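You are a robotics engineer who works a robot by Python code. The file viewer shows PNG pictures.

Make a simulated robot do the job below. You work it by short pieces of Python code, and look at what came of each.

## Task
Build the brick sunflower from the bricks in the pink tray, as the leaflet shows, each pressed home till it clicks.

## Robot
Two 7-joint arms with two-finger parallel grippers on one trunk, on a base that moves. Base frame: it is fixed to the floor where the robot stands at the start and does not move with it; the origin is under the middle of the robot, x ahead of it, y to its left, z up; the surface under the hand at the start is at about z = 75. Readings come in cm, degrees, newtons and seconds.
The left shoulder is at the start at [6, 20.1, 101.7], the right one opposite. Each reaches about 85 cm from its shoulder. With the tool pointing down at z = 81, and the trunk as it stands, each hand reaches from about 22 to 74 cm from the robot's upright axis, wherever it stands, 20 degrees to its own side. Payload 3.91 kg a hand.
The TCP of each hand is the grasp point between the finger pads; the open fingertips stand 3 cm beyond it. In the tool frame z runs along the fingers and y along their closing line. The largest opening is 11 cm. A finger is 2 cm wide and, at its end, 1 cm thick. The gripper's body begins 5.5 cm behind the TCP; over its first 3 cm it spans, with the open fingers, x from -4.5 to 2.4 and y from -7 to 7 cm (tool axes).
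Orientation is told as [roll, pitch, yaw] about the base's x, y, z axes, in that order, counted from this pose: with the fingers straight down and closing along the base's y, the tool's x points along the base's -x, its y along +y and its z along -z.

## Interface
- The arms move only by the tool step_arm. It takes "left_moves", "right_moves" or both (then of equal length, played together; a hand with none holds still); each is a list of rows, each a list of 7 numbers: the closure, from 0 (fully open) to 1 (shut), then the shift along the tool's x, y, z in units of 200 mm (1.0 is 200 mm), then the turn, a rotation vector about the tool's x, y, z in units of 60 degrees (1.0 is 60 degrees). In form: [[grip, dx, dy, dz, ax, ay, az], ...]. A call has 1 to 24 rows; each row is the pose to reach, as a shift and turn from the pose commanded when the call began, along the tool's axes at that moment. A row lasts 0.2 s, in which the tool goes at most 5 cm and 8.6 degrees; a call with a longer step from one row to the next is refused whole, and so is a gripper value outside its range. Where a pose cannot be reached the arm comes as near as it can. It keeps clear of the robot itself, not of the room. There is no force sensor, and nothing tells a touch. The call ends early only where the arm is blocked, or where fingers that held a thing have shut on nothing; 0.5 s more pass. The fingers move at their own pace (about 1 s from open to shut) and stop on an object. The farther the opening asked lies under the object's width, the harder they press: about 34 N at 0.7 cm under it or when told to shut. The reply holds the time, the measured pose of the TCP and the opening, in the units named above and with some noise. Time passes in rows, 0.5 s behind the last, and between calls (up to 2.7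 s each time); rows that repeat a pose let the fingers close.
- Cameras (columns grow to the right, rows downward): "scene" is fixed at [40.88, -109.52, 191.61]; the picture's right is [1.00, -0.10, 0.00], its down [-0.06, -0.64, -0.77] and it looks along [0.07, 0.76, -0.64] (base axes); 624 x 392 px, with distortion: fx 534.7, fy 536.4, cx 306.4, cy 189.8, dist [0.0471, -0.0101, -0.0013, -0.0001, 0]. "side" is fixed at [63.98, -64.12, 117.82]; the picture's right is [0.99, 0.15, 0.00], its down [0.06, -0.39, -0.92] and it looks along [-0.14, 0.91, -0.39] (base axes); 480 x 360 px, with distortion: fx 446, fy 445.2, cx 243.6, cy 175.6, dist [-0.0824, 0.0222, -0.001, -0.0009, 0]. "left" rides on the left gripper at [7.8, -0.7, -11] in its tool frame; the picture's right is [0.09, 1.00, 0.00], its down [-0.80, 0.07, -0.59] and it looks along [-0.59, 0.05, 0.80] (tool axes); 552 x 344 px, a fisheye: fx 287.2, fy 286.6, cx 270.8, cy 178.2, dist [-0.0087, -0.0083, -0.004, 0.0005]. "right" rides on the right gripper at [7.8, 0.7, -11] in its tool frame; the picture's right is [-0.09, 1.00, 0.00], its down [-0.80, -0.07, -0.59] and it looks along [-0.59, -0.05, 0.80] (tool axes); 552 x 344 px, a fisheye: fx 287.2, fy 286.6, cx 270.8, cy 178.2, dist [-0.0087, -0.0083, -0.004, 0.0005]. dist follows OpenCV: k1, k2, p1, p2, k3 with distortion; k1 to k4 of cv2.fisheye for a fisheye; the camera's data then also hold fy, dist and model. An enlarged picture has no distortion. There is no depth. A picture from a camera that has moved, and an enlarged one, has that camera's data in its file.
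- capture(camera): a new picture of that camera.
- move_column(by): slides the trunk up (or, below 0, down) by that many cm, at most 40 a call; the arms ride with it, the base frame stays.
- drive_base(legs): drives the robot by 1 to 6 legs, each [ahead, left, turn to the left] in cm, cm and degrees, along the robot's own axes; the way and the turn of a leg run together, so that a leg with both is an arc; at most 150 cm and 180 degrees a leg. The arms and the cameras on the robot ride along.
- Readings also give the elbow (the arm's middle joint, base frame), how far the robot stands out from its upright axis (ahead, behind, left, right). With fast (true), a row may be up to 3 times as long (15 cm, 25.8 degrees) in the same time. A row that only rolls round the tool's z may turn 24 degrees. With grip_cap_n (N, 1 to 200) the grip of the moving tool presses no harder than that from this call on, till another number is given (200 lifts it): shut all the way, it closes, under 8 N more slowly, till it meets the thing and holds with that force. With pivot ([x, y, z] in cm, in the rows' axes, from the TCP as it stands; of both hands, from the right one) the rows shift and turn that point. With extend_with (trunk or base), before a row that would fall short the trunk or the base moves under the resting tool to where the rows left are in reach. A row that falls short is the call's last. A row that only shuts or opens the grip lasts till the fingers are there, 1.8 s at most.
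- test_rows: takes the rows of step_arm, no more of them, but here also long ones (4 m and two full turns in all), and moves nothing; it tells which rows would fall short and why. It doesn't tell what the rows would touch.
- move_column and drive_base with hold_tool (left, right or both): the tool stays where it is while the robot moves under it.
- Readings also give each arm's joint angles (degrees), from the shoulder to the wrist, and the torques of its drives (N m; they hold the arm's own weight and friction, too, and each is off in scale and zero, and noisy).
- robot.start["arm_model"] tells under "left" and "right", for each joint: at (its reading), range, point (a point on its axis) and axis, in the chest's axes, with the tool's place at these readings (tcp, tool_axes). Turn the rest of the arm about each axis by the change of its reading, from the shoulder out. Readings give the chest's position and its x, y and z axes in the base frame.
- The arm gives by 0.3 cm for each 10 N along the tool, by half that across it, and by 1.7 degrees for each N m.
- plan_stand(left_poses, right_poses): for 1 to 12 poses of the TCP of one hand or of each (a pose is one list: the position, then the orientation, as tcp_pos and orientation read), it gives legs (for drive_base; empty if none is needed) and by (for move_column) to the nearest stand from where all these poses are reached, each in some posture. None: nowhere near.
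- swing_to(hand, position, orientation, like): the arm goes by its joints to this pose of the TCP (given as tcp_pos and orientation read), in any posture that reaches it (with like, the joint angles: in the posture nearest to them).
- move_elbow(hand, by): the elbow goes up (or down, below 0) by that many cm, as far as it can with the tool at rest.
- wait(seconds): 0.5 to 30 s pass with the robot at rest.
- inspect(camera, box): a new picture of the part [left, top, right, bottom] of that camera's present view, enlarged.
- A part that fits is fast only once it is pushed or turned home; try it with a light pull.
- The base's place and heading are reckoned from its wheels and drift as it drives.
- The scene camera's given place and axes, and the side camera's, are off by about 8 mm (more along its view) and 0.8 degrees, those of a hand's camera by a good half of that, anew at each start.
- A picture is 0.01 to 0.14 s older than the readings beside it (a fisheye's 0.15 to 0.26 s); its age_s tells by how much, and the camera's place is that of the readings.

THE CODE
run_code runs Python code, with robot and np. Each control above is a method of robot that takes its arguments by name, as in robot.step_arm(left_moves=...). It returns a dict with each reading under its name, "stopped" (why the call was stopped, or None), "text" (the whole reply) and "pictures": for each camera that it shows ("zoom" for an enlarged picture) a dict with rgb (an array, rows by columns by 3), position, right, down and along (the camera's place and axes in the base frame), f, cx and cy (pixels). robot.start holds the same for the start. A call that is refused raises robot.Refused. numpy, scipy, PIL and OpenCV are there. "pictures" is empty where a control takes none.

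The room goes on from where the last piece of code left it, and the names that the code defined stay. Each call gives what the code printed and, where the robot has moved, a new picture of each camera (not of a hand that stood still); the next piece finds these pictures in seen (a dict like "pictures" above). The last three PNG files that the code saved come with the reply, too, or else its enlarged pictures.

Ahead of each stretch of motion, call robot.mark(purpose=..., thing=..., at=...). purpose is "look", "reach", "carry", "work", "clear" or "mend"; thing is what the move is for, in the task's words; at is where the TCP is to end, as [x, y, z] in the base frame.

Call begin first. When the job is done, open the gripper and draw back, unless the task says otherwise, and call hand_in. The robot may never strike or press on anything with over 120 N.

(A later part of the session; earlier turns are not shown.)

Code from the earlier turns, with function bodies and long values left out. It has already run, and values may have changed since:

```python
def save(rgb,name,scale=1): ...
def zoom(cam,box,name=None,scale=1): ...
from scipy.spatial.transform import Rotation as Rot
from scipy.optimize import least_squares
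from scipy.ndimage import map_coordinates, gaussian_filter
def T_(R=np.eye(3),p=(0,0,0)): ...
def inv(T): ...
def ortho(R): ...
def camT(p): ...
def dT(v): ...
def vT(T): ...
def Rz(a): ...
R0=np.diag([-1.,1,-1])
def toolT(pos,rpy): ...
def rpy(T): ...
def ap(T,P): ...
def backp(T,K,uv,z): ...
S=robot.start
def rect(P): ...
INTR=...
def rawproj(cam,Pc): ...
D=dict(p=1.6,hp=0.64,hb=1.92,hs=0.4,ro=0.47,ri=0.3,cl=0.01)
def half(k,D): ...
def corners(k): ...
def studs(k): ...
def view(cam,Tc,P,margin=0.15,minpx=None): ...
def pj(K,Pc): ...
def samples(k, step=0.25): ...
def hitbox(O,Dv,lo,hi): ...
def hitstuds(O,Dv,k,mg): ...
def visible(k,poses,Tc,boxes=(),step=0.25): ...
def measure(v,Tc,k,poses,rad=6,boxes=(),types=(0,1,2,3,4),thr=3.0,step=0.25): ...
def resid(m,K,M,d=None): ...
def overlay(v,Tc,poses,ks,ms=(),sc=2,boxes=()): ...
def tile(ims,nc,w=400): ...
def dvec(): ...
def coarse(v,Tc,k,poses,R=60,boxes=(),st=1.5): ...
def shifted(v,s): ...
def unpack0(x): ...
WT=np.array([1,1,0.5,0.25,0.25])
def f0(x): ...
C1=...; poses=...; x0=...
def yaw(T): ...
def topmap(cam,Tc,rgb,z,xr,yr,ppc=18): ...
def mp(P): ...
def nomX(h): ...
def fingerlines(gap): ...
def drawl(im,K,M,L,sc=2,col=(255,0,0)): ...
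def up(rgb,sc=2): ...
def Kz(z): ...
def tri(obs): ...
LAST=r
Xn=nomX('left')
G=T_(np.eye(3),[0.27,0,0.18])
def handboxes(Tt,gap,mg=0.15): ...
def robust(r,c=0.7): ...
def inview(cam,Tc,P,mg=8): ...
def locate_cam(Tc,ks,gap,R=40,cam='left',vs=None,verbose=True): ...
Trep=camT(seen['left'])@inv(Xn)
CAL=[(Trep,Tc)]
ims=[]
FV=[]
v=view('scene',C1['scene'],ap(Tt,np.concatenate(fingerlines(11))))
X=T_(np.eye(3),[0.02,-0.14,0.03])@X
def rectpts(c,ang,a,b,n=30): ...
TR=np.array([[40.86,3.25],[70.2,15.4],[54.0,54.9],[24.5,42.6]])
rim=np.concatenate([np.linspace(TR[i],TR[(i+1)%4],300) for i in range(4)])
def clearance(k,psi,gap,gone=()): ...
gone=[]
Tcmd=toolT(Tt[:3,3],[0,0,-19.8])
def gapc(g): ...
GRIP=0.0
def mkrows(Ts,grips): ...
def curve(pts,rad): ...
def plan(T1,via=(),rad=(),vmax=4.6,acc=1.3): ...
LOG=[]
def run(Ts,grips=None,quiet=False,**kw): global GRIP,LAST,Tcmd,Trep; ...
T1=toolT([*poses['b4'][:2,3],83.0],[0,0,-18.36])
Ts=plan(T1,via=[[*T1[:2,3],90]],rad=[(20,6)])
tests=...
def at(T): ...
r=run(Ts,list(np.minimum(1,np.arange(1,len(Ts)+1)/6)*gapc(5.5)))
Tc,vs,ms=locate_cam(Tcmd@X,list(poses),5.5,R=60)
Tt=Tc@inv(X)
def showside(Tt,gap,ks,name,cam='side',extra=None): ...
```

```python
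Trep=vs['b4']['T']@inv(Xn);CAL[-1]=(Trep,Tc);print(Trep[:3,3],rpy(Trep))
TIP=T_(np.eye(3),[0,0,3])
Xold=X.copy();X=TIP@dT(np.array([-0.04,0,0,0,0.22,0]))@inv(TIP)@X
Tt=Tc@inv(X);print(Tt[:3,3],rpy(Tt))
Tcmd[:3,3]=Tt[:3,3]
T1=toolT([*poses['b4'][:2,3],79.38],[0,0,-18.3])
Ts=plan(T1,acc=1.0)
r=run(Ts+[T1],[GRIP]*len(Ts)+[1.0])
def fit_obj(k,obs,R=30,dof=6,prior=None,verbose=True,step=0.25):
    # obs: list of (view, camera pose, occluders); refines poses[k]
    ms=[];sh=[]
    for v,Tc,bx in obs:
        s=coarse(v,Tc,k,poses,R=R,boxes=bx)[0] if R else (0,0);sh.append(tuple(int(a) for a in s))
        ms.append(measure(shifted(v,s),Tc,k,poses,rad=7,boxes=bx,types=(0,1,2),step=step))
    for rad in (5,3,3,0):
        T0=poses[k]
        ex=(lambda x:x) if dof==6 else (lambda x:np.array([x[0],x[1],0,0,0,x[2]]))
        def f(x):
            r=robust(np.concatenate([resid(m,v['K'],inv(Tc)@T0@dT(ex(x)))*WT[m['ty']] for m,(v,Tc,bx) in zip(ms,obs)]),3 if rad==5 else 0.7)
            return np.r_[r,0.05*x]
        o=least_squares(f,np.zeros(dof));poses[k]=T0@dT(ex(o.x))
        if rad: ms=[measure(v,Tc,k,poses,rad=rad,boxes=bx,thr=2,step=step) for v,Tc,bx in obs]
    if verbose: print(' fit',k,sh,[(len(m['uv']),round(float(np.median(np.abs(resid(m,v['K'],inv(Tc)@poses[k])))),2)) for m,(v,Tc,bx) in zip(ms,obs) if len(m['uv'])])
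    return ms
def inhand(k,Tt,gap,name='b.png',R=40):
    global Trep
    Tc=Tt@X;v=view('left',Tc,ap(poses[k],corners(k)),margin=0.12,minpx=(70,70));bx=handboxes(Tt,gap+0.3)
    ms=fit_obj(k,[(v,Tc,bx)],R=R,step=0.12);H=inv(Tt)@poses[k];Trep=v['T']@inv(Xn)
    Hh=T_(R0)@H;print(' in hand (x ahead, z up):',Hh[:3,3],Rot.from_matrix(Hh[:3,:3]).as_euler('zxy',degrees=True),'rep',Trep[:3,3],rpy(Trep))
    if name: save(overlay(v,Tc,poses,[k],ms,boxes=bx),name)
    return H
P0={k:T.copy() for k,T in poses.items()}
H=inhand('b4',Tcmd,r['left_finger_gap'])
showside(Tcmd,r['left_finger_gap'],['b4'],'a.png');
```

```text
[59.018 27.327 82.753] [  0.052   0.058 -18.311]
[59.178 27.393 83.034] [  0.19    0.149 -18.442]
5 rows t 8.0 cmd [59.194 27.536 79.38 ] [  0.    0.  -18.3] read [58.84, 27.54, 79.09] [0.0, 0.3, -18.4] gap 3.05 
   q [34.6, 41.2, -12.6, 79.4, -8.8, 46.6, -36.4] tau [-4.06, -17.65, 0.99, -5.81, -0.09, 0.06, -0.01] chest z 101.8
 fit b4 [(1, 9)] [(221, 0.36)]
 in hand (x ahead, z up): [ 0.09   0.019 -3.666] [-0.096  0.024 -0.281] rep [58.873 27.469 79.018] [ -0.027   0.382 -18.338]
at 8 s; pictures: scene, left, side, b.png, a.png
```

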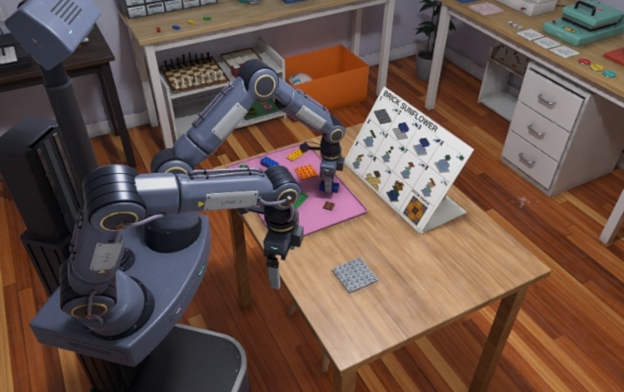

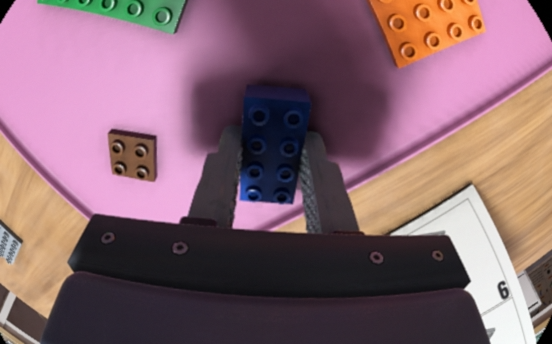

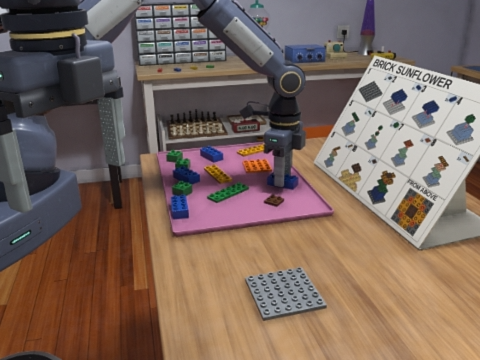

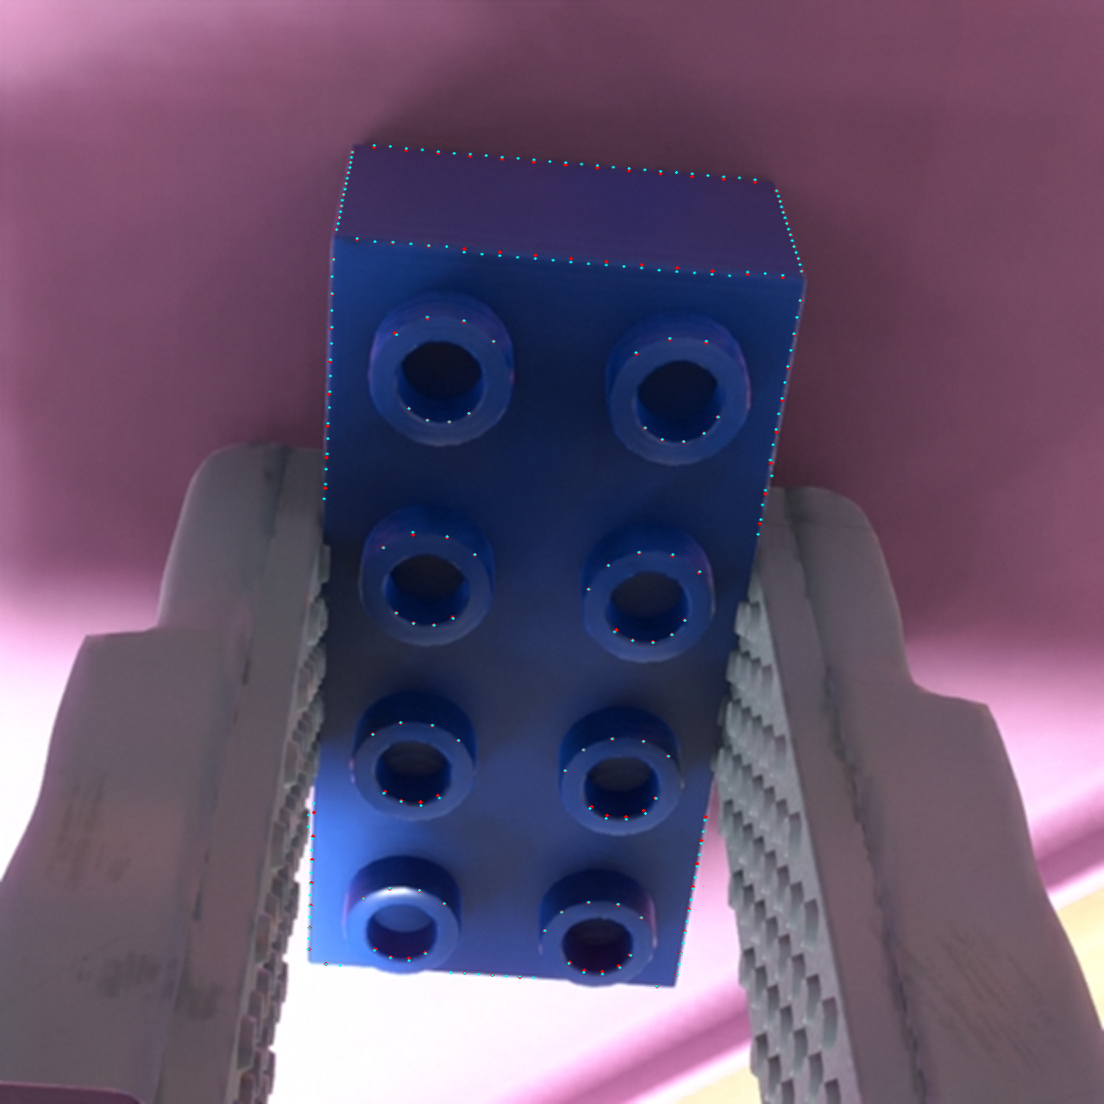

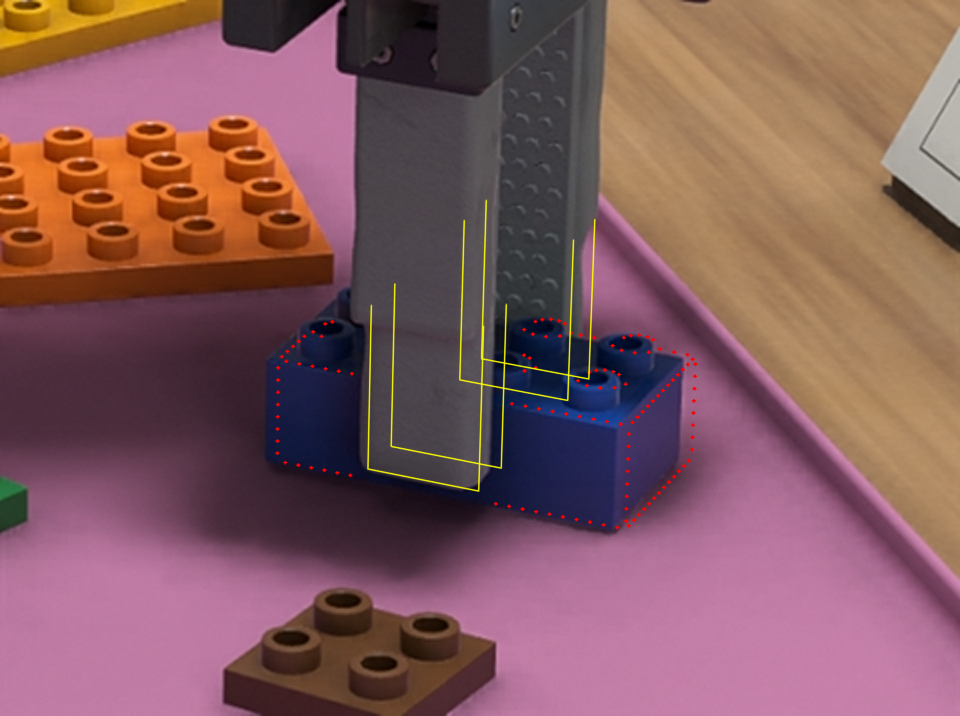

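```python
def Bf(): return poses['base']@T_(Rz(-90))
HP,HB=0.64,1.92
z0=D['hp']+0.01
SLOT=dict(b4=(0,1.6,z0,0),b2=(0,-1.6,z0,0),b3=(1.6,0,z0+HB,-90),b1=(-1.6,0,z0+HB,90))
def target(k):
    x,y,z,a=SLOT[k];return Bf()@T_(Rz(a),[x,y,z])
def upT(T,dz): return T_(np.eye(3),[0,0,dz])@T
built=['base']
def transfer(T1,zc,r0=(5,12),r1=(12,4)):
    return plan(T1,via=[[*Tcmd[:2,3],zc[0]],[*T1[:2,3],zc[1]]],rad=[r0,r1])
Tg=target('b4')@inv(H);print(Tg[:3,3],rpy(Tg))
robot.mark(purpose='carry',thing='first blue brick, to the grey base plate',at=at(Tg))
r=run(transfer(upT(Tg,1.1),(85.5,85.5)))
def state(k,names=('a.png','b.png'),R=45,refit=True):
    # where the held piece k is against its place: hand camera (relative) and side camera (check)
    global H,Tt,Trep
    gap=LAST['left_finger_gap']
    z=zoom('left',[200,100,300,200]);Trep=camT(z)@inv(Xn)
    Tt=G@Trep;poses[k]=Tt@H
    if refit: fit_built(Tt,gap)
    H=inhand(k,Tt,gap,name=None,R=20)
    Tc,vs,ms=locate_cam(Tt@X,built,gap,R=R)
    Tt=Tc@inv(X);poses[k]=Tt@H
    E=vT(inv(target(k))@poses[k]);print(' piece against its place (U,W,up | rot):',E,'\n tool - cmd',Tt[:3,3]-Tcmd[:3,3],rpy(Tt)-rpy(Tcmd),' tool - rep',Tt[:3,3]-Trep[:3,3],rpy(Tt)-rpy(Trep));CAL.append((Trep,Tc))
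    v=view('side',C1['side'],np.r_[ap(poses[k],corners(k)),ap(target(k),corners(k))-[0,0,.6]],margin=0.1)
    bx=handboxes(Tt,gap);keep=poses[k].copy()
    if names[0]: save(overlay(v,C1['side'],poses,built+[k],boxes=bx),names[0])
    m=measure(v,C1['side'],k,poses,rad=5,boxes=bx)
    if len(m['uv'])>10:
        o=least_squares(lambda x: robust(resid(m,v['K'],T_(np.eye(3),[x[0],x[1],0])@inv(C1['side'])@keep)*WT[m['ty']]),[0,0]);print(' side camera: piece is off my estimate by (right,down)',o.x,len(m['uv']))
    if names[1]:
        v=view('left',Tc,np.r_[ap(poses[k],corners(k)),ap(poses[built[-1]],corners(built[-1]))],margin=0.05);save(overlay(v,Tc,poses,built+[k],boxes=bx),names[1])
    return E
def fit_built(Tt,gap,R=0):
    # the built part as one rigid body on the table, from the two fixed cameras
    bx=handboxes(Tt,gap,0.3);obs=[]
    for cam in('side','scene'):
        obs.append((view(cam,C1[cam],np.concatenate([ap(poses[k],corners(k)) for k in built[:5]]),margin=0.04),C1[cam]))
    B0=poses['base'].copy()
    for rad in(6,3):
        sh=[coarse(v,Tc,'base',poses,R=R,boxes=bx)[0] if R and rad==6 else (0,0) for v,Tc in obs]
        ms=[(v,Tc,measure(shifted(v,s),Tc,'base',poses,rad=rad,boxes=bx)) for (v,Tc),s in zip(obs,sh)];B=poses['base']
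        Mx=lambda x: B@T_(Rz(x[2]),[x[0],x[1],0])@inv(B)
        o=least_squares(lambda x: robust(np.concatenate([resid(m,v['K'],inv(Tc)@Mx(x)@poses[m['k']])*WT[m['ty']] for v,Tc,m in ms]),2 if rad==6 else .7),np.zeros(3))
        M=Mx(o.x)
        for k in built: poses[k]=M@poses[k]
    print(' base plate',poses['base'][:2,3],round(yaw(poses['base']),2),'moved',poses['base'][:2,3]-B0[:2,3],[round(float(np.median(np.abs(resid(m,v['K'],inv(Tc)@poses['base'])))),2) for v,Tc,m in ms if len(m['uv'])])
G=T_(np.eye(3),[0.15,0.05,0.22])
E=state('b4')
```

```text
[61.222 -8.863 79.475] [-0.024  0.281 23.773]
13 rows t 11.1 cmd [61.222 -8.863 80.575] [-0.024  0.281 23.773] read [60.84, -8.95, 80.41] [-0.1, 0.3, 23.4] gap 3.05 
   q [-11.5, 54.8, -21.7, 78.7, -2.8, 48.2, 43.9] tau [-5.12, -16.83, 0.6, -5.87, -0.1, 0.06, -0.13] chest z 101.66
 base plate [ 61.93  -10.292] 113.72 moved [ 0.006 -0.008] [0.23, 0.19]
 fit b4 [(0, 0)] [(219, 0.36)]
 in hand (x ahead, z up): [ 0.036  0.017 -3.599] [0.06  0.227 0.109] rep [60.674 -8.778 80.43 ] [-0.019  0.368 23.6  ]
cam fit {'base': ((9, -2), 242, 0.19)}
 piece against its place (U,W,up | rot): [-0.283  0.076  1.202 -0.377  0.707 -0.214] 
 tool - cmd [-0.233  0.011  0.035] [-0.582  0.317 -0.331]  tool - rep [ 0.315 -0.074  0.18 ] [-0.588  0.229 -0.158]
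 side camera: piece is off my estimate by (right,down) [-0.046  0.049] 125
at 11 s; pictures: scene, left, side, a.png, b.png
```

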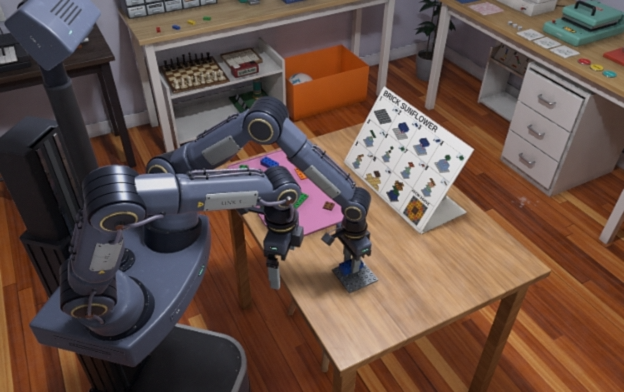

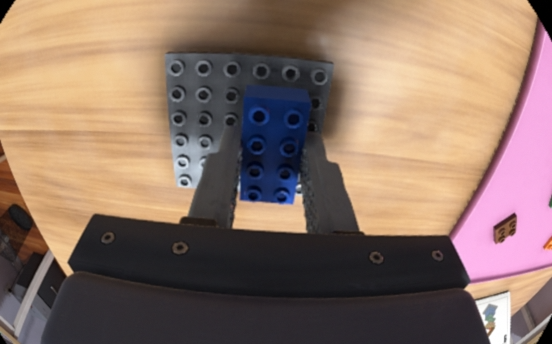

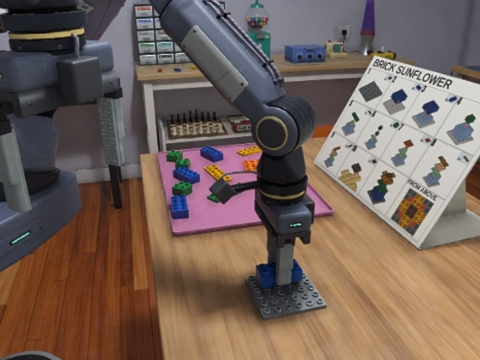

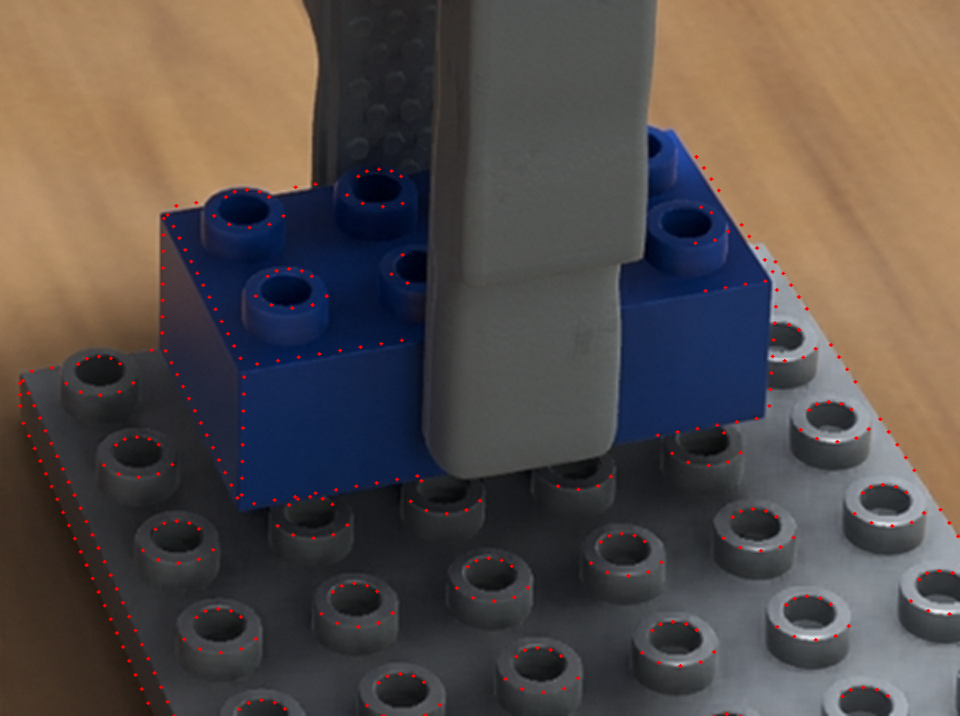

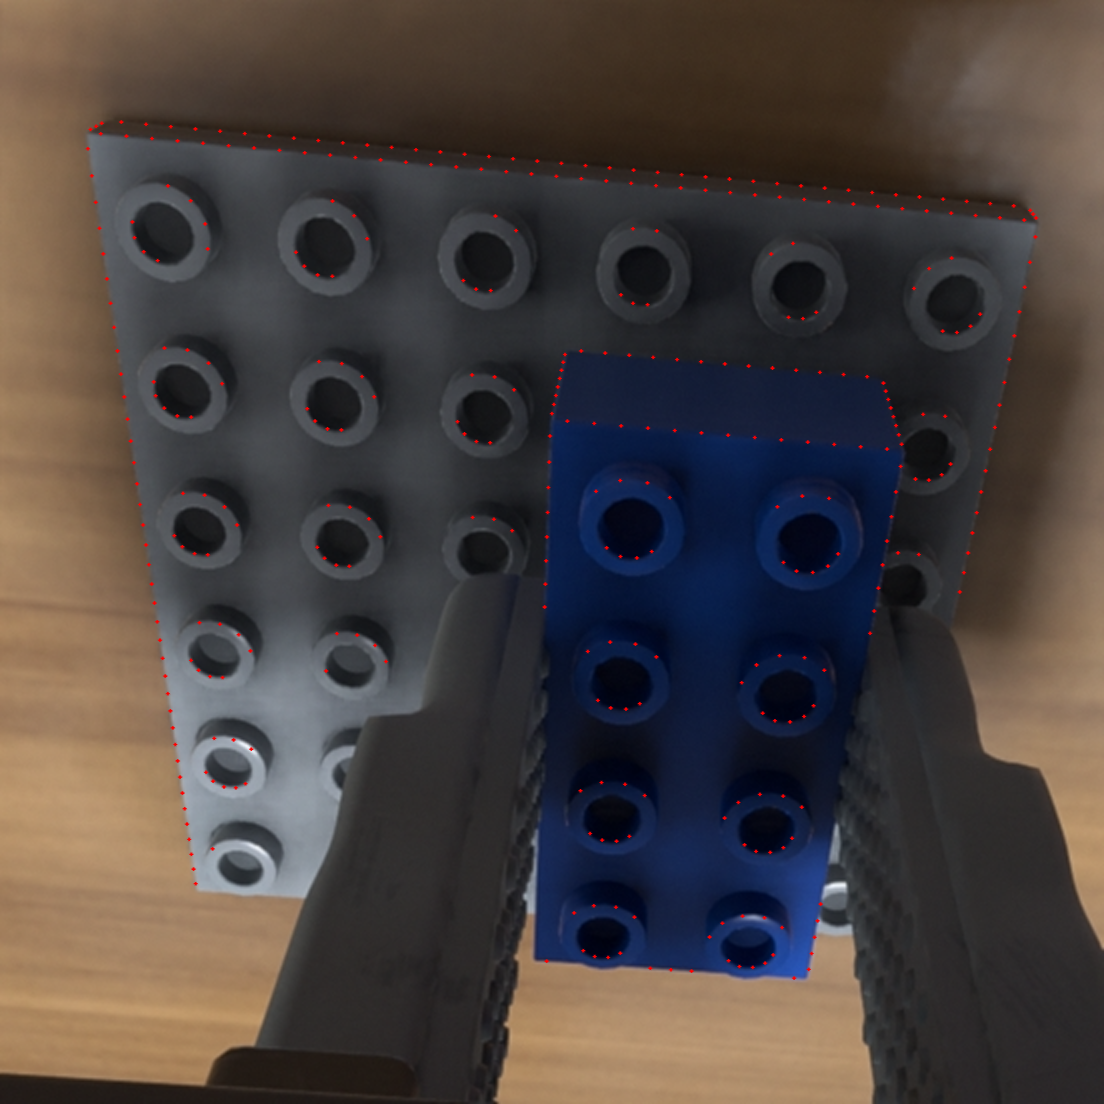

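```python
WT=np.array([1,1,0.6,0.6,0.6])
def joint(k,R=30,names=('a.png',None),base_R=0,held=True,views=None):
    global H,Tt,Trep,JV
    gap=LAST['left_finger_gap']
    if views is None:
        z=zoom('left',[200,100,300,200]);Trep=camT(z)@inv(Xn)
    Tread=toolT(LAST['left_tcp_pos'],LAST['left_orientation'])
    Tpri=G@Trep@dT(0.5*vT(inv(Trep)@Tread));Tt=Tpri.copy()
    if held: poses[k]=Tt@H
    cor=lambda ks: np.concatenate([ap(poses[j],corners(j)) for j in ks])
    if views is None:
        views=[(view('left',Tt@X,cor([k]),margin=0.1,minpx=(70,70)),[k]),(view('left',Tt@X,cor(built),margin=0.05),built),
           (view('side',C1['side'],np.r_[cor([k]),ap(target(k),corners(k))-[0,0,.8]],margin=0.08),[k]+built[1:]),(view('side',C1['side'],cor(['base']),margin=0.04),['base']),
           (view('scene',C1['scene'],cor([k]+built),margin=0.04),[k]+built)]
    JV=views;B0=poses['base'].copy()
    cam=lambda v,Tt: Tt@X if v['cam']=='left' else C1[v['cam']]
    for it,rad in enumerate((7,5,3,3)):
        bx=handboxes(Tt,gap+0.2,0.25 if it==0 else 0.15);ms=[]
        for v,ks in views:
            for j in ks:
                if it==0 and j not in(k,'base'): continue
                Tc=cam(v,Tt)
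                if (visible(j,poses,Tc,bx)).sum()<8: continue
                RR=(R if v['cam']=='left' else 14) if (j==k or v['cam']=='left') else base_R
                s=coarse(v,Tc,j,poses,R=RR,boxes=bx)[0] if it==0 and RR else (0,0)
                m=measure(shifted(v,s),Tc,j,poses,rad=rad if v['cam']=='left' else min(rad,4 if v['cam']=='side' else 3),boxes=bx,thr=2)
                if len(m['uv'])==0: continue
                cpp=(inv(Tc)@poses[j])[2,3]/v['K'][0];ms.append((v,m,cpp/np.hypot(0.008,0.3*cpp)))
        Pk={j:poses[j].copy() for j in built+[k]};B=Pk['base'];Tt0=Tt
        def un(x):
            M=B@T_(Rz(x[14]),[x[12],x[13],x[15]])@inv(B);P={j:M@Pk[j] for j in built};P[k]=Pk[k]@dT(x[6:12]);return Tt0@dT(x[:6]),P
        def f(x):
            T,P=un(x)
            r=np.concatenate([robust(resid(m,v['K'],inv(cam(v,T))@P[m['k']])*w,4 if it==0 else 1.5)*WT[m['ty']] for v,m,w in ms])*0.3
            e=vT(inv(Tpri)@T)
            return np.r_[r,e[:3]/0.3,e[3:]/0.15,(P['base'][2,3]-75.176)/ZS]
        o=least_squares(f,np.zeros(16));Tt,P=un(o.x);poses.update(P)
    Hn=inv(Tt)@poses[k];Hh=T_(R0)@Hn
    if held: H=Hn
    E=vT(T_(Rz(SLOT[k][3]))@inv(target(k))@poses[k]@T_(Rz(-SLOT[k][3])))
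    print(' fits',[(v['cam'][:2],m['k'],len(m['uv']),round(float(np.median(np.abs(resid(m,v['K'],inv(cam(v,Tt))@poses[m['k']])))),2)) for v,m,w in ms if m['k'] in(k,'base',built[-1])])
    print(' OFFSET (U,W,up | rot)',E,'\n in hand',Hh[:3,3],Rot.from_matrix(Hh[:3,:3]).as_euler('zxy',degrees=True),' base',poses['base'][:3,3],round(yaw(poses['base']),2))
    print(' tool-cmd',Tt[:3,3]-Tcmd[:3,3],rpy(Tt)-rpy(Tcmd),' tool-read',Tt[:3,3]-Tpri[:3,3],rpy(Tt)-rpy(Tpri))
    if names[0]: save(overlay(views[2][0],C1['side'],poses,built+[k],boxes=bx),names[0])
    if names[1]: save(overlay(views[1][0],Tt@X,poses,built+[k],boxes=bx),names[1])
    return E
ZS=0.003
E=joint('b4')
E=joint('b4')
```

```text
fits [('le', 'b4', 67, 1.28), ('le', 'base', 241, 0.24), ('si', 'b4', 113, 0.28), ('si', 'base', 421, 0.23), ('sc', 'b4', 99, 0.26), ('sc', 'base', 370, 0.21)]
 OFFSET (U,W,up | rot) [-0.332  0.053  1.176 -0.509  0.284 -0.097] 
 in hand [-0.001  0.012 -3.656] [ 0.066 -0.342 -0.017]  base [ 61.928 -10.289  75.175] 113.72
 tool-cmd [-0.244 -0.039  0.065] [-0.144  0.02  -0.22 ]  tool-read [ 0.071 -0.088 -0.   ] [-0.108 -0.034  0.053]
 fits [('le', 'b4', 77, 1.44), ('le', 'base', 243, 0.23), ('si', 'b4', 113, 0.27), ('si', 'base', 422, 0.23), ('sc', 'b4', 98, 0.26), ('sc', 'base', 370, 0.2)]
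 OFFSET (U,W,up | rot) [-0.331  0.05   1.179 -0.525  0.235 -0.144] 
 in hand [ 0.     0.009 -3.652] [ 0.02  -0.353 -0.063]  base [ 61.928 -10.289  75.175] 113.72
 tool-cmd [-0.245 -0.039  0.064] [-0.148  0.017 -0.218]  tool-read [ 0.07  -0.089 -0.002] [-0.113 -0.037  0.055]
at 11 s; pictures: a.png
```

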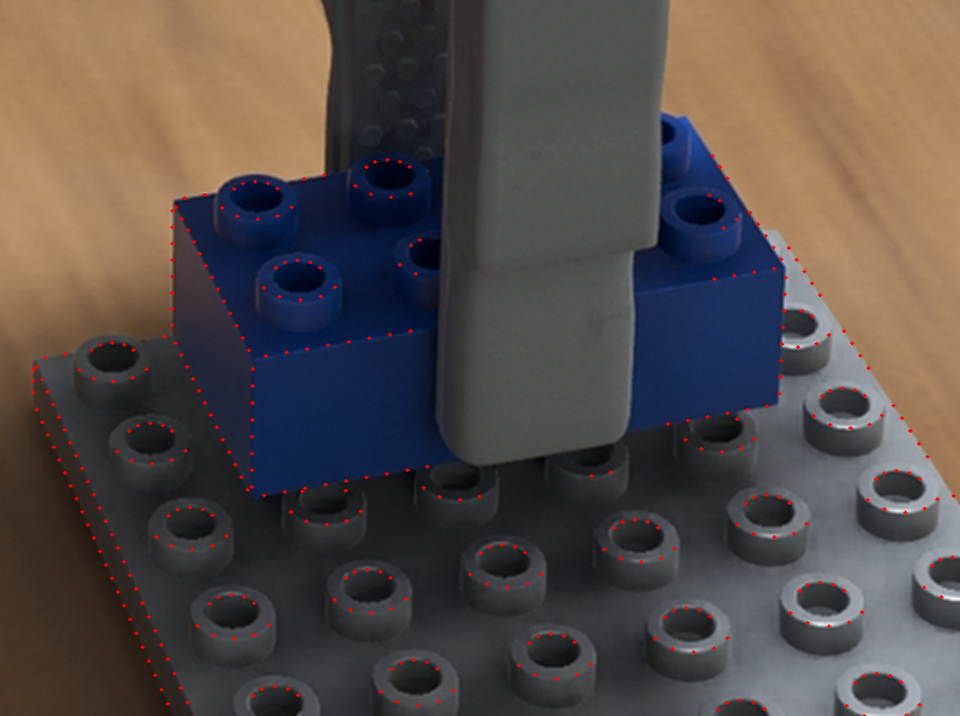

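```python
_view=view
def view(cam,Tc,P,margin=0.15,minpx=None):
    v=_view(cam,Tc,P,margin,minpx)
    if v and cam=='left':
        cpp=np.linalg.norm(P.mean(0)-Tc[:3,3])/v['K'][0]
        if cpp<0.03:
            sg=1.3 if cpp<0.02 else 1.0
            v['g']=[255*np.sqrt((gaussian_filter(v['rgb'][...,c].astype(np.float32),sg)+8)/263)*1.5 for c in range(3)]
    return v
def corrected(k,h,gain_rot=1.0,gain=1.0):
    # commanded pose that brings the held piece to h above its place
    want=upT(target(k),h);P=poses[k]
    dR=Rot.from_rotvec(Rot.from_matrix(want[:3,:3]@P[:3,:3].T).as_rotvec()*gain_rot).as_matrix()
    d=want[:3,3]-P[:3,3];d[:2]*=gain
    return T_(np.eye(3),P[:3,3]+d)@T_(dR)@T_(np.eye(3),-P[:3,3])@Tcmd
r=run([corrected('b4',0.58,0.6)])
E=joint('b4')
```

```text
1 rows t 11.7 cmd [61.545 -8.797 79.976] [ 0.291  0.139 23.86 ] read [61.15, -8.82, 79.77] [0.4, 0.4, 23.9] gap 3.05 
   q [-11.3, 56.1, -22.0, 77.4, -2.8, 48.5, 44.3] tau [-5.57, -16.87, 0.5, -5.78, -0.09, -0.14, 0.0] chest z 101.66
 fits [('le', 'b4', 134, 0.77), ('le', 'base', 245, 0.22), ('si', 'b4', 115, 0.28), ('si', 'base', 398, 0.28), ('sc', 'b4', 101, 0.21), ('sc', 'base', 349, 0.19)]
 OFFSET (U,W,up | rot) [ 0.081 -0.043  0.613  0.004  0.085  0.355] 
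 in hand [ 0.114  0.001 -3.698] [ 0.211 -0.374 -0.285]  base [ 61.93  -10.29   75.175] 113.73
 tool-cmd [-0.24  -0.095  0.143] [0.087 0.231 0.011]  tool-read [-0.019 -0.069  0.114] [-0.047  0.037 -0.103]
at 12 s; pictures: scene, left, side, a.png
```

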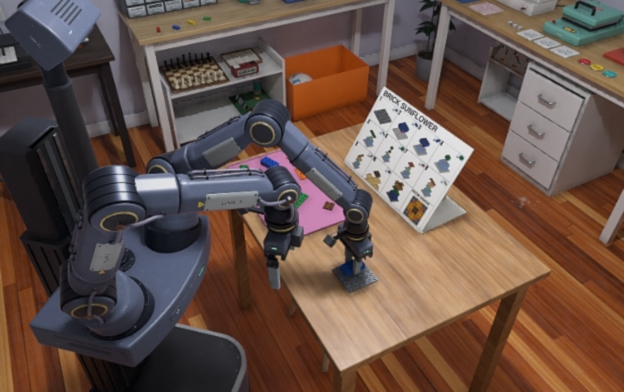

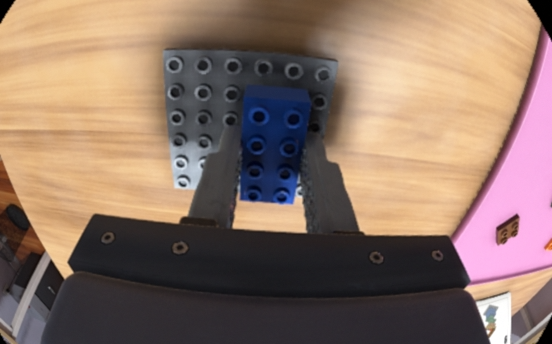

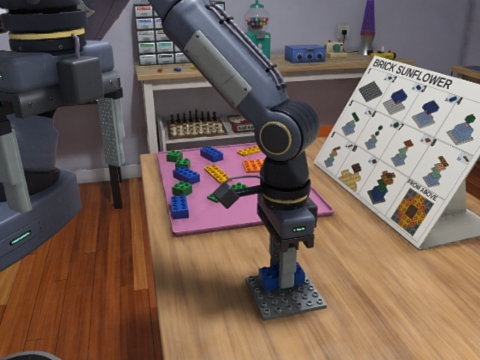

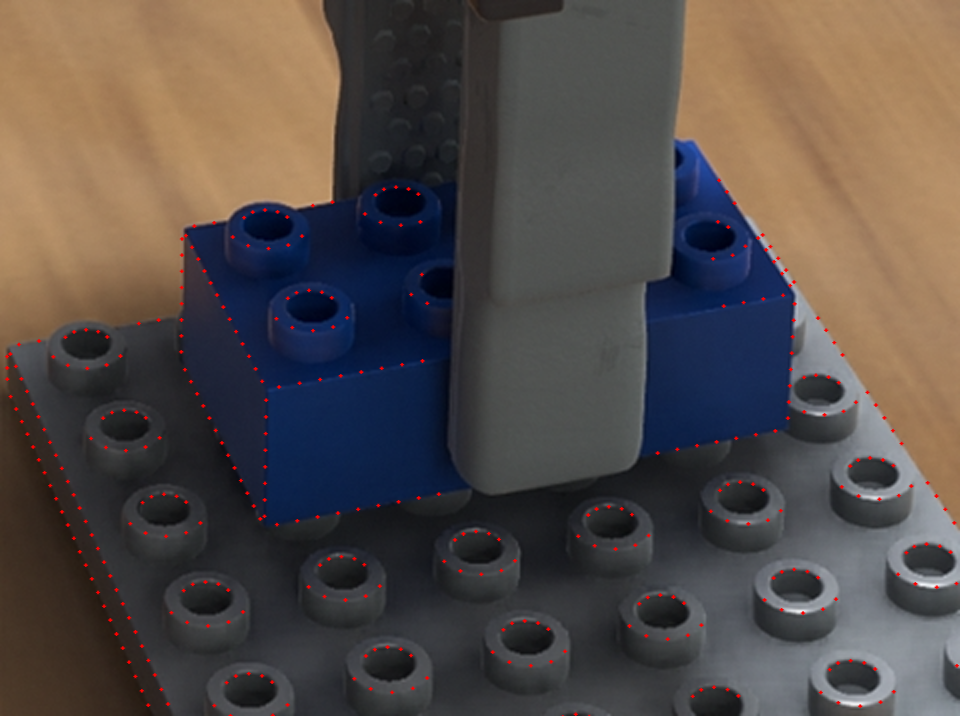

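```python
old=JV
E=joint('b4',names=(None,'b.png'))
c=robot.capture(camera='left');print(c['text'],c['pictures']['left']['age_s'],c.keys())
save(overlay(JV[0][0],Tt@X,poses,['b4'],[measure(JV[0][0],Tt@X,'b4',poses,rad=5,thr=2,boxes=handboxes(Tt,3.3))],boxes=handboxes(Tt,3.3)),'a.png')
```

```text
fits [('le', 'b4', 134, 0.71), ('le', 'base', 246, 0.22), ('si', 'b4', 117, 0.28), ('si', 'base', 396, 0.27), ('sc', 'b4', 97, 0.21), ('sc', 'base', 350, 0.2)]
 OFFSET (U,W,up | rot) [ 0.081 -0.042  0.612 -0.001  0.095  0.36 ] 
 in hand [ 0.115  0.001 -3.698] [ 0.218 -0.377 -0.269]  base [ 61.93  -10.29   75.175] 113.73
 tool-cmd [-0.241 -0.095  0.142] [0.085 0.225 0.01 ]  tool-read [-0.019 -0.069  0.113] [-0.05   0.032 -0.104]
taken 0.254 dict_keys(['stopped', 'text', 'taken', 'pictures'])
at 12 s; pictures: b.png, a.png
```

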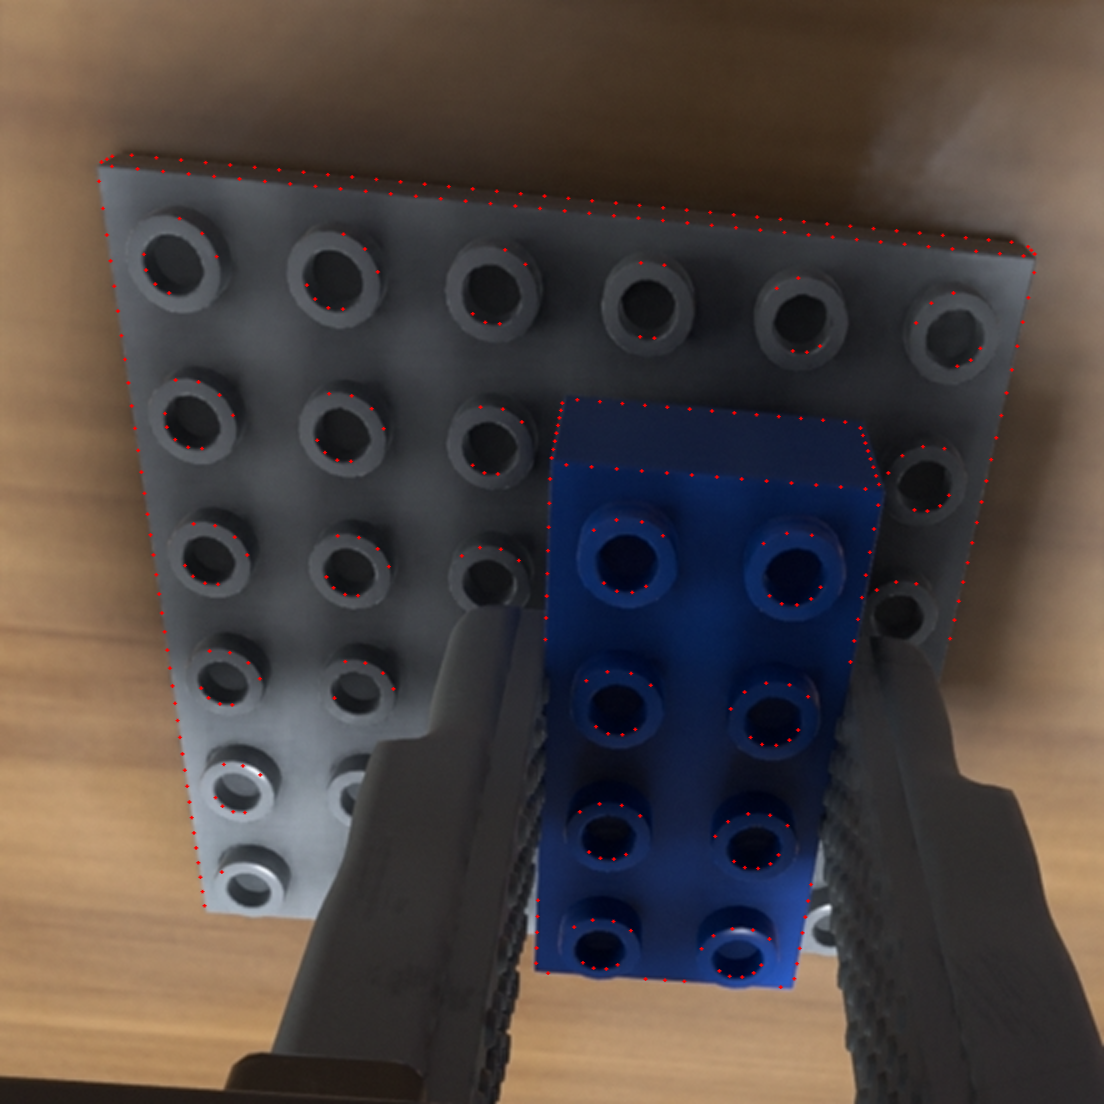

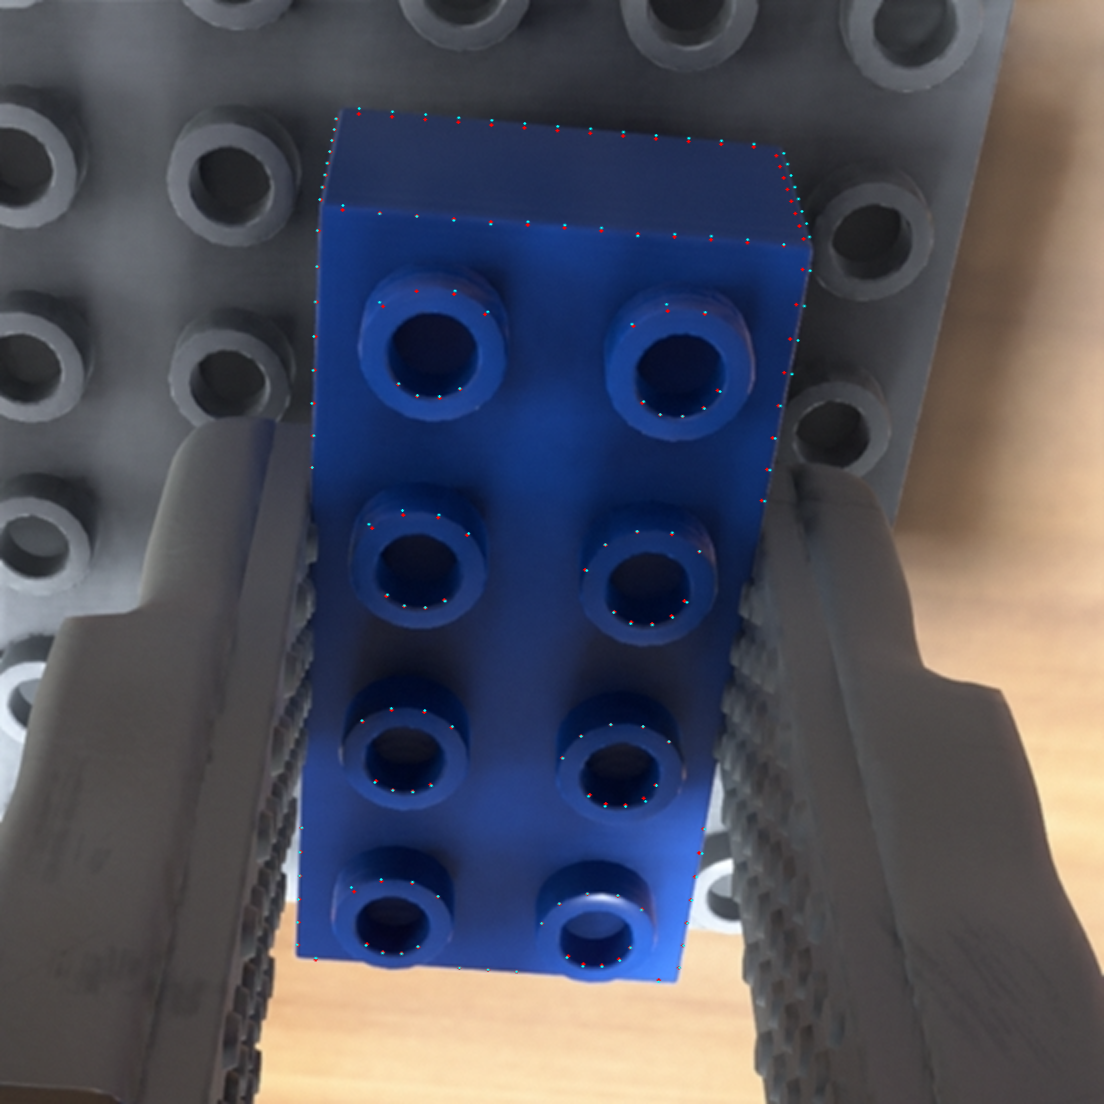

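```python
def ease(T1,fr=(0.65,0.95,1.0),fxy=None):
    v=vT(inv(Tcmd)@T1);out=[]
    for i,f in enumerate(fr):
        g=f if fxy is None else fxy[i];w=v*g;w[2]=v[2]*f;out.append(Tcmd@dT(w))
    return out
robot.mark(purpose='work',thing='first blue brick, pressed home on the base plate',at=at(target('b4')@inv(H)))
r=run(ease(corrected('b4',-0.05,0.5,0.8),(0.15,0.55,0.92,1),(1,1,1,1)))
E=joint('b4')
```

```text
4 rows t 12.6 cmd [61.469 -8.794 79.314] [ 0.291  0.092 23.68 ] read [60.98, -8.91, 79.53] [0.4, 0.3, 23.9] gap 3.05 
   q [-11.2, 56.4, -21.9, 77.5, -2.8, 48.0, 44.3] tau [-3.98, -12.4, 0.78, -4.9, 0.09, -0.39, -0.08] chest z 101.68
 fits [('le', 'b4', 144, 0.49), ('le', 'base', 248, 0.26), ('si', 'b4', 118, 0.33), ('si', 'base', 396, 0.26), ('sc', 'b4', 104, 0.21), ('sc', 'base', 348, 0.2)]
 OFFSET (U,W,up | rot) [-0.012 -0.008  0.358 -0.006  0.046  0.022] 
 in hand [ 0.043  0.007 -3.603] [-0.006 -0.297 -0.099]  base [ 61.924 -10.263  75.176] 113.99
 tool-cmd [-0.223 -0.056  0.454] [-0.     0.054  0.334]  tool-read [ 0.047 -0.019  0.035] [-0.08  -0.071  0.035]
at 13 s; pictures: scene, side, a.png
```

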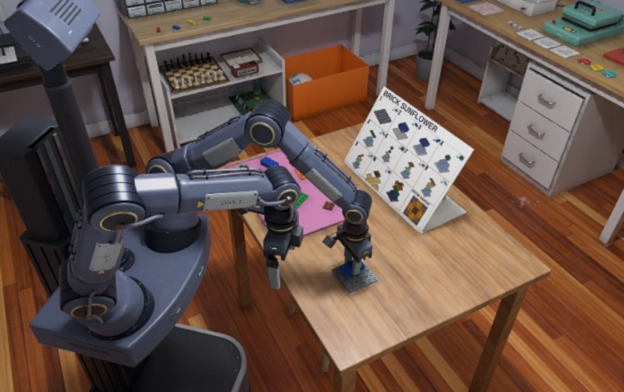

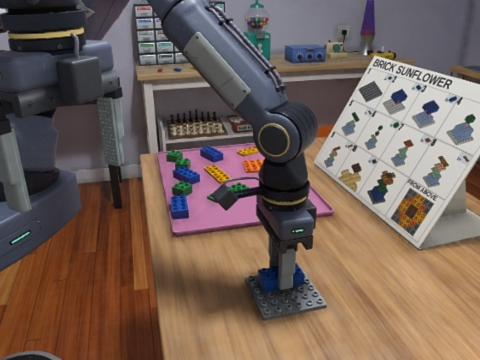

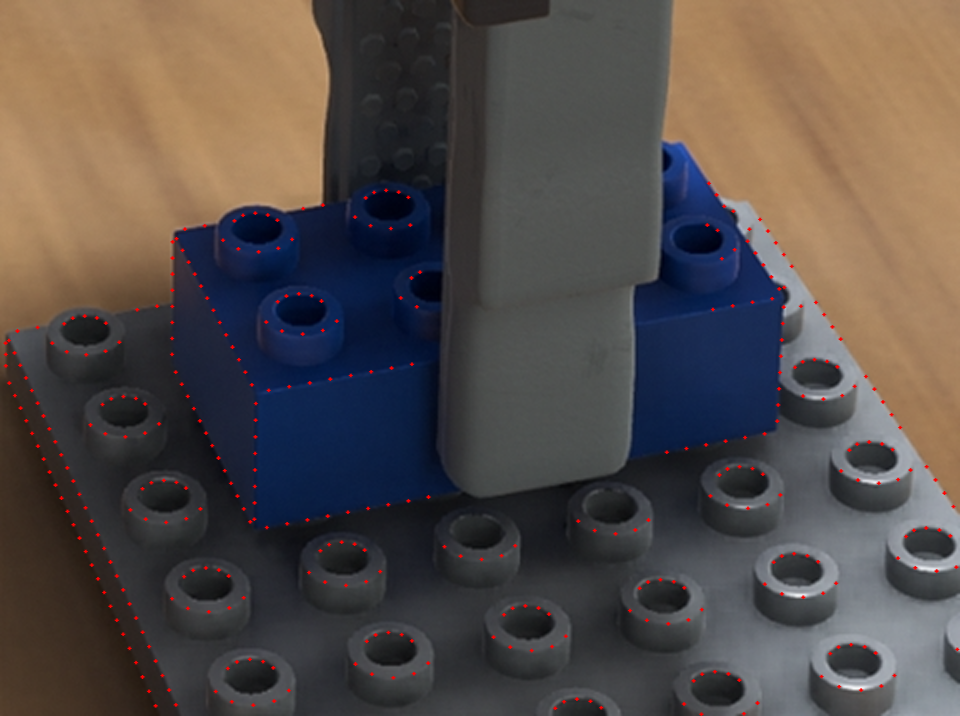

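```python
AM=S['arm_model']['left']
def fk(q):
    T=np.eye(4);ax=[];pt=[]
    for i in range(7):
        a=np.array(AM['axis'][i]);p=np.array(AM['point'][i]);ax.append(T[:3,:3]@a);pt.append(ap(T,p[None])[0])
        R=Rot.from_rotvec(a*np.radians(q[i]-AM['at'][i])).as_matrix();T=T@T_(R,p-R@p)
    return ap(T,np.array([AM['tcp']]))[0],np.array(ax),np.array(pt)
def force(r,r0):
    p,ax,pt=fk(r['left_joint angles']);J=np.cross(ax,(p-[0,0,3.5]-pt)/100)
    d=np.array(r['left_joint torques'])-np.array(r0['left_joint torques']);w=1/np.array([.4,.5,.2,.2,.08,.08,.08])
    return np.linalg.lstsq(J*w[:,None],d*w,rcond=None)[0]
FREE=LOG[-2][2];print(force(LAST,FREE))
r=run(ease(upT(Tcmd,-1.0),(0.25,0.6,0.92,1)));print('force',force(r,FREE))
E=joint('b4')
```

```text
[ 1.375 -0.675 -8.219]
4 rows t 13.6 cmd [61.469 -8.794 78.314] [ 0.291  0.092 23.68 ] read [61.08, -8.88, 79.18] [0.2, 0.1, 24.0] gap 3.05 
   q [-10.9, 56.9, -21.8, 77.3, -2.7, 47.6, 44.3] tau [-2.86, -5.38, 0.88, -1.5, 0.17, -1.03, 0.0] chest z 101.81
force [  3.596  -1.464 -25.545]
 fits [('le', 'b4', 144, 0.49), ('le', 'base', 246, 0.25), ('si', 'b4', 110, 0.35), ('si', 'base', 394, 0.24), ('sc', 'b4', 97, 0.33), ('sc', 'base', 349, 0.21)]
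 OFFSET (U,W,up | rot) [-0.005 -0.001  0.021  0.06   0.084 -0.04 ] 
 in hand [ 0.044  0.017 -3.602] [-0.062 -0.092  0.048]  base [ 61.925 -10.265  75.176] 114.0
 tool-cmd [-0.226 -0.054  1.117] [-0.14  -0.056  0.342]  tool-read [-0.082 -0.015  0.001] [-0.062 -0.068 -0.02 ]
at 14 s; pictures: scene, left, side, a.png
```

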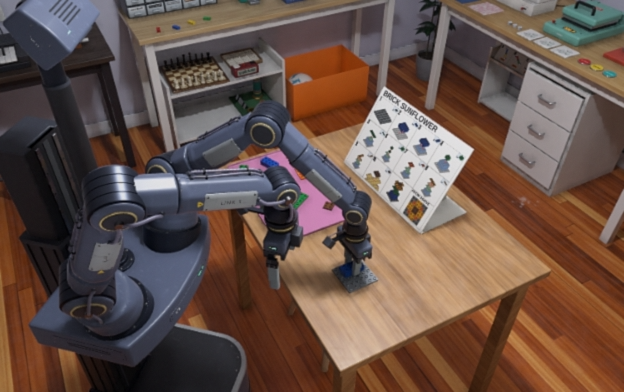

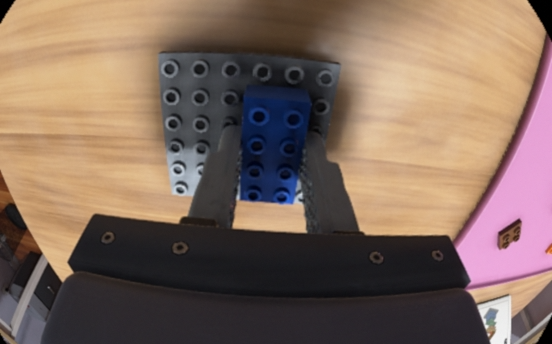

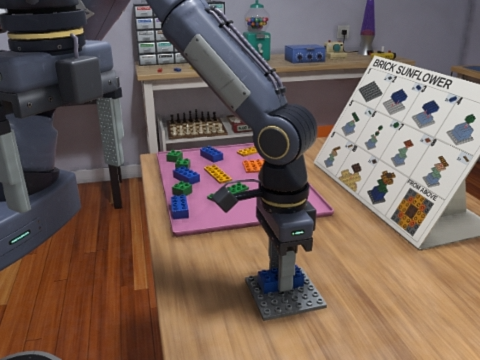

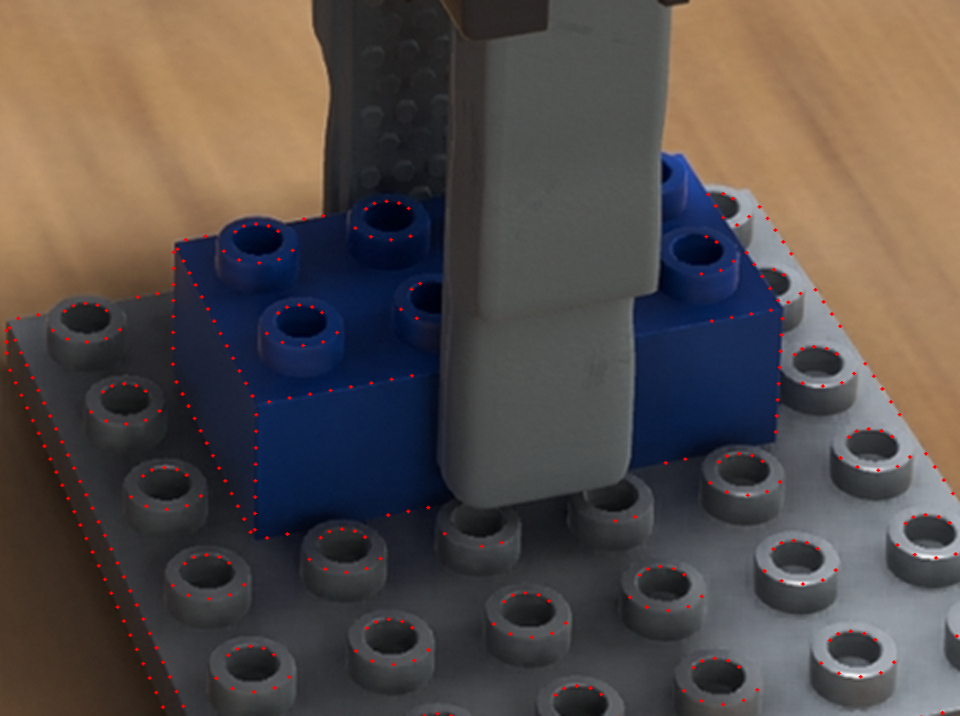

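```python
def pull(k,dz=0.2):
    global ZS,THOME
    THOME=upT(Tcmd,Tt[2,3]-Tcmd[2,3]-0.06)
    robot.mark(purpose='work',thing=NAME[k]+', tried with a light pull',at=at(upT(THOME,dz)))
    r=run(ease(upT(THOME,dz),(0.5,0.92,1)));print('force',force(r,FREE))
    ZS=1.0
    for j in built: poses[j]=upT(poses[j],dz*0.6)
    E=joint(k,base_R=10);ZS=0.003
    print(' base plate lifted by',round(poses['base'][2,3]-75.176,3));return E
NAME=dict(b4='first blue brick',b2='second blue brick',b3='third blue brick',b1='fourth blue brick',g1='first green brick',gp='green leaf plate',g2='second green brick',g3='third green brick',o='orange plate',y1='yellow plate',y2='yellow plate',br='brown plate')
E=pull('b4',0.25)
```

```text
3 rows t 14.5 cmd [61.469 -8.794 79.621] [ 0.291  0.092 23.68 ] read [60.97, -8.95, 79.53] [0.5, 0.3, 24.1] gap 3.05 
   q [-11.3, 56.3, -22.0, 77.8, -2.8, 47.9, 44.4] tau [-5.47, -16.94, 0.51, -6.36, -0.07, 0.02, -0.08] chest z 101.63
force [-0.375  0.034  1.923]
 fits [('le', 'b4', 144, 0.61), ('le', 'base', 250, 0.39), ('si', 'b4', 110, 0.41), ('si', 'base', 400, 0.38), ('sc', 'b4', 96, 0.22), ('sc', 'base', 340, 0.26)]
 OFFSET (U,W,up | rot) [ 0.005 -0.027  0.056  0.285  0.229  0.035] 
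 in hand [ 0.042  0.011 -3.609] [ 0.003 -0.114  0.056]  base [ 61.81  -10.271  75.352] 113.94
 tool-cmd [-0.31  -0.075  0.029] [0.108 0.081 0.322]  tool-read [ 0.014 -0.034 -0.068] [-0.107 -0.061 -0.058]
 base plate lifted by 0.176
at 15 s; pictures: scene, side, a.png
```

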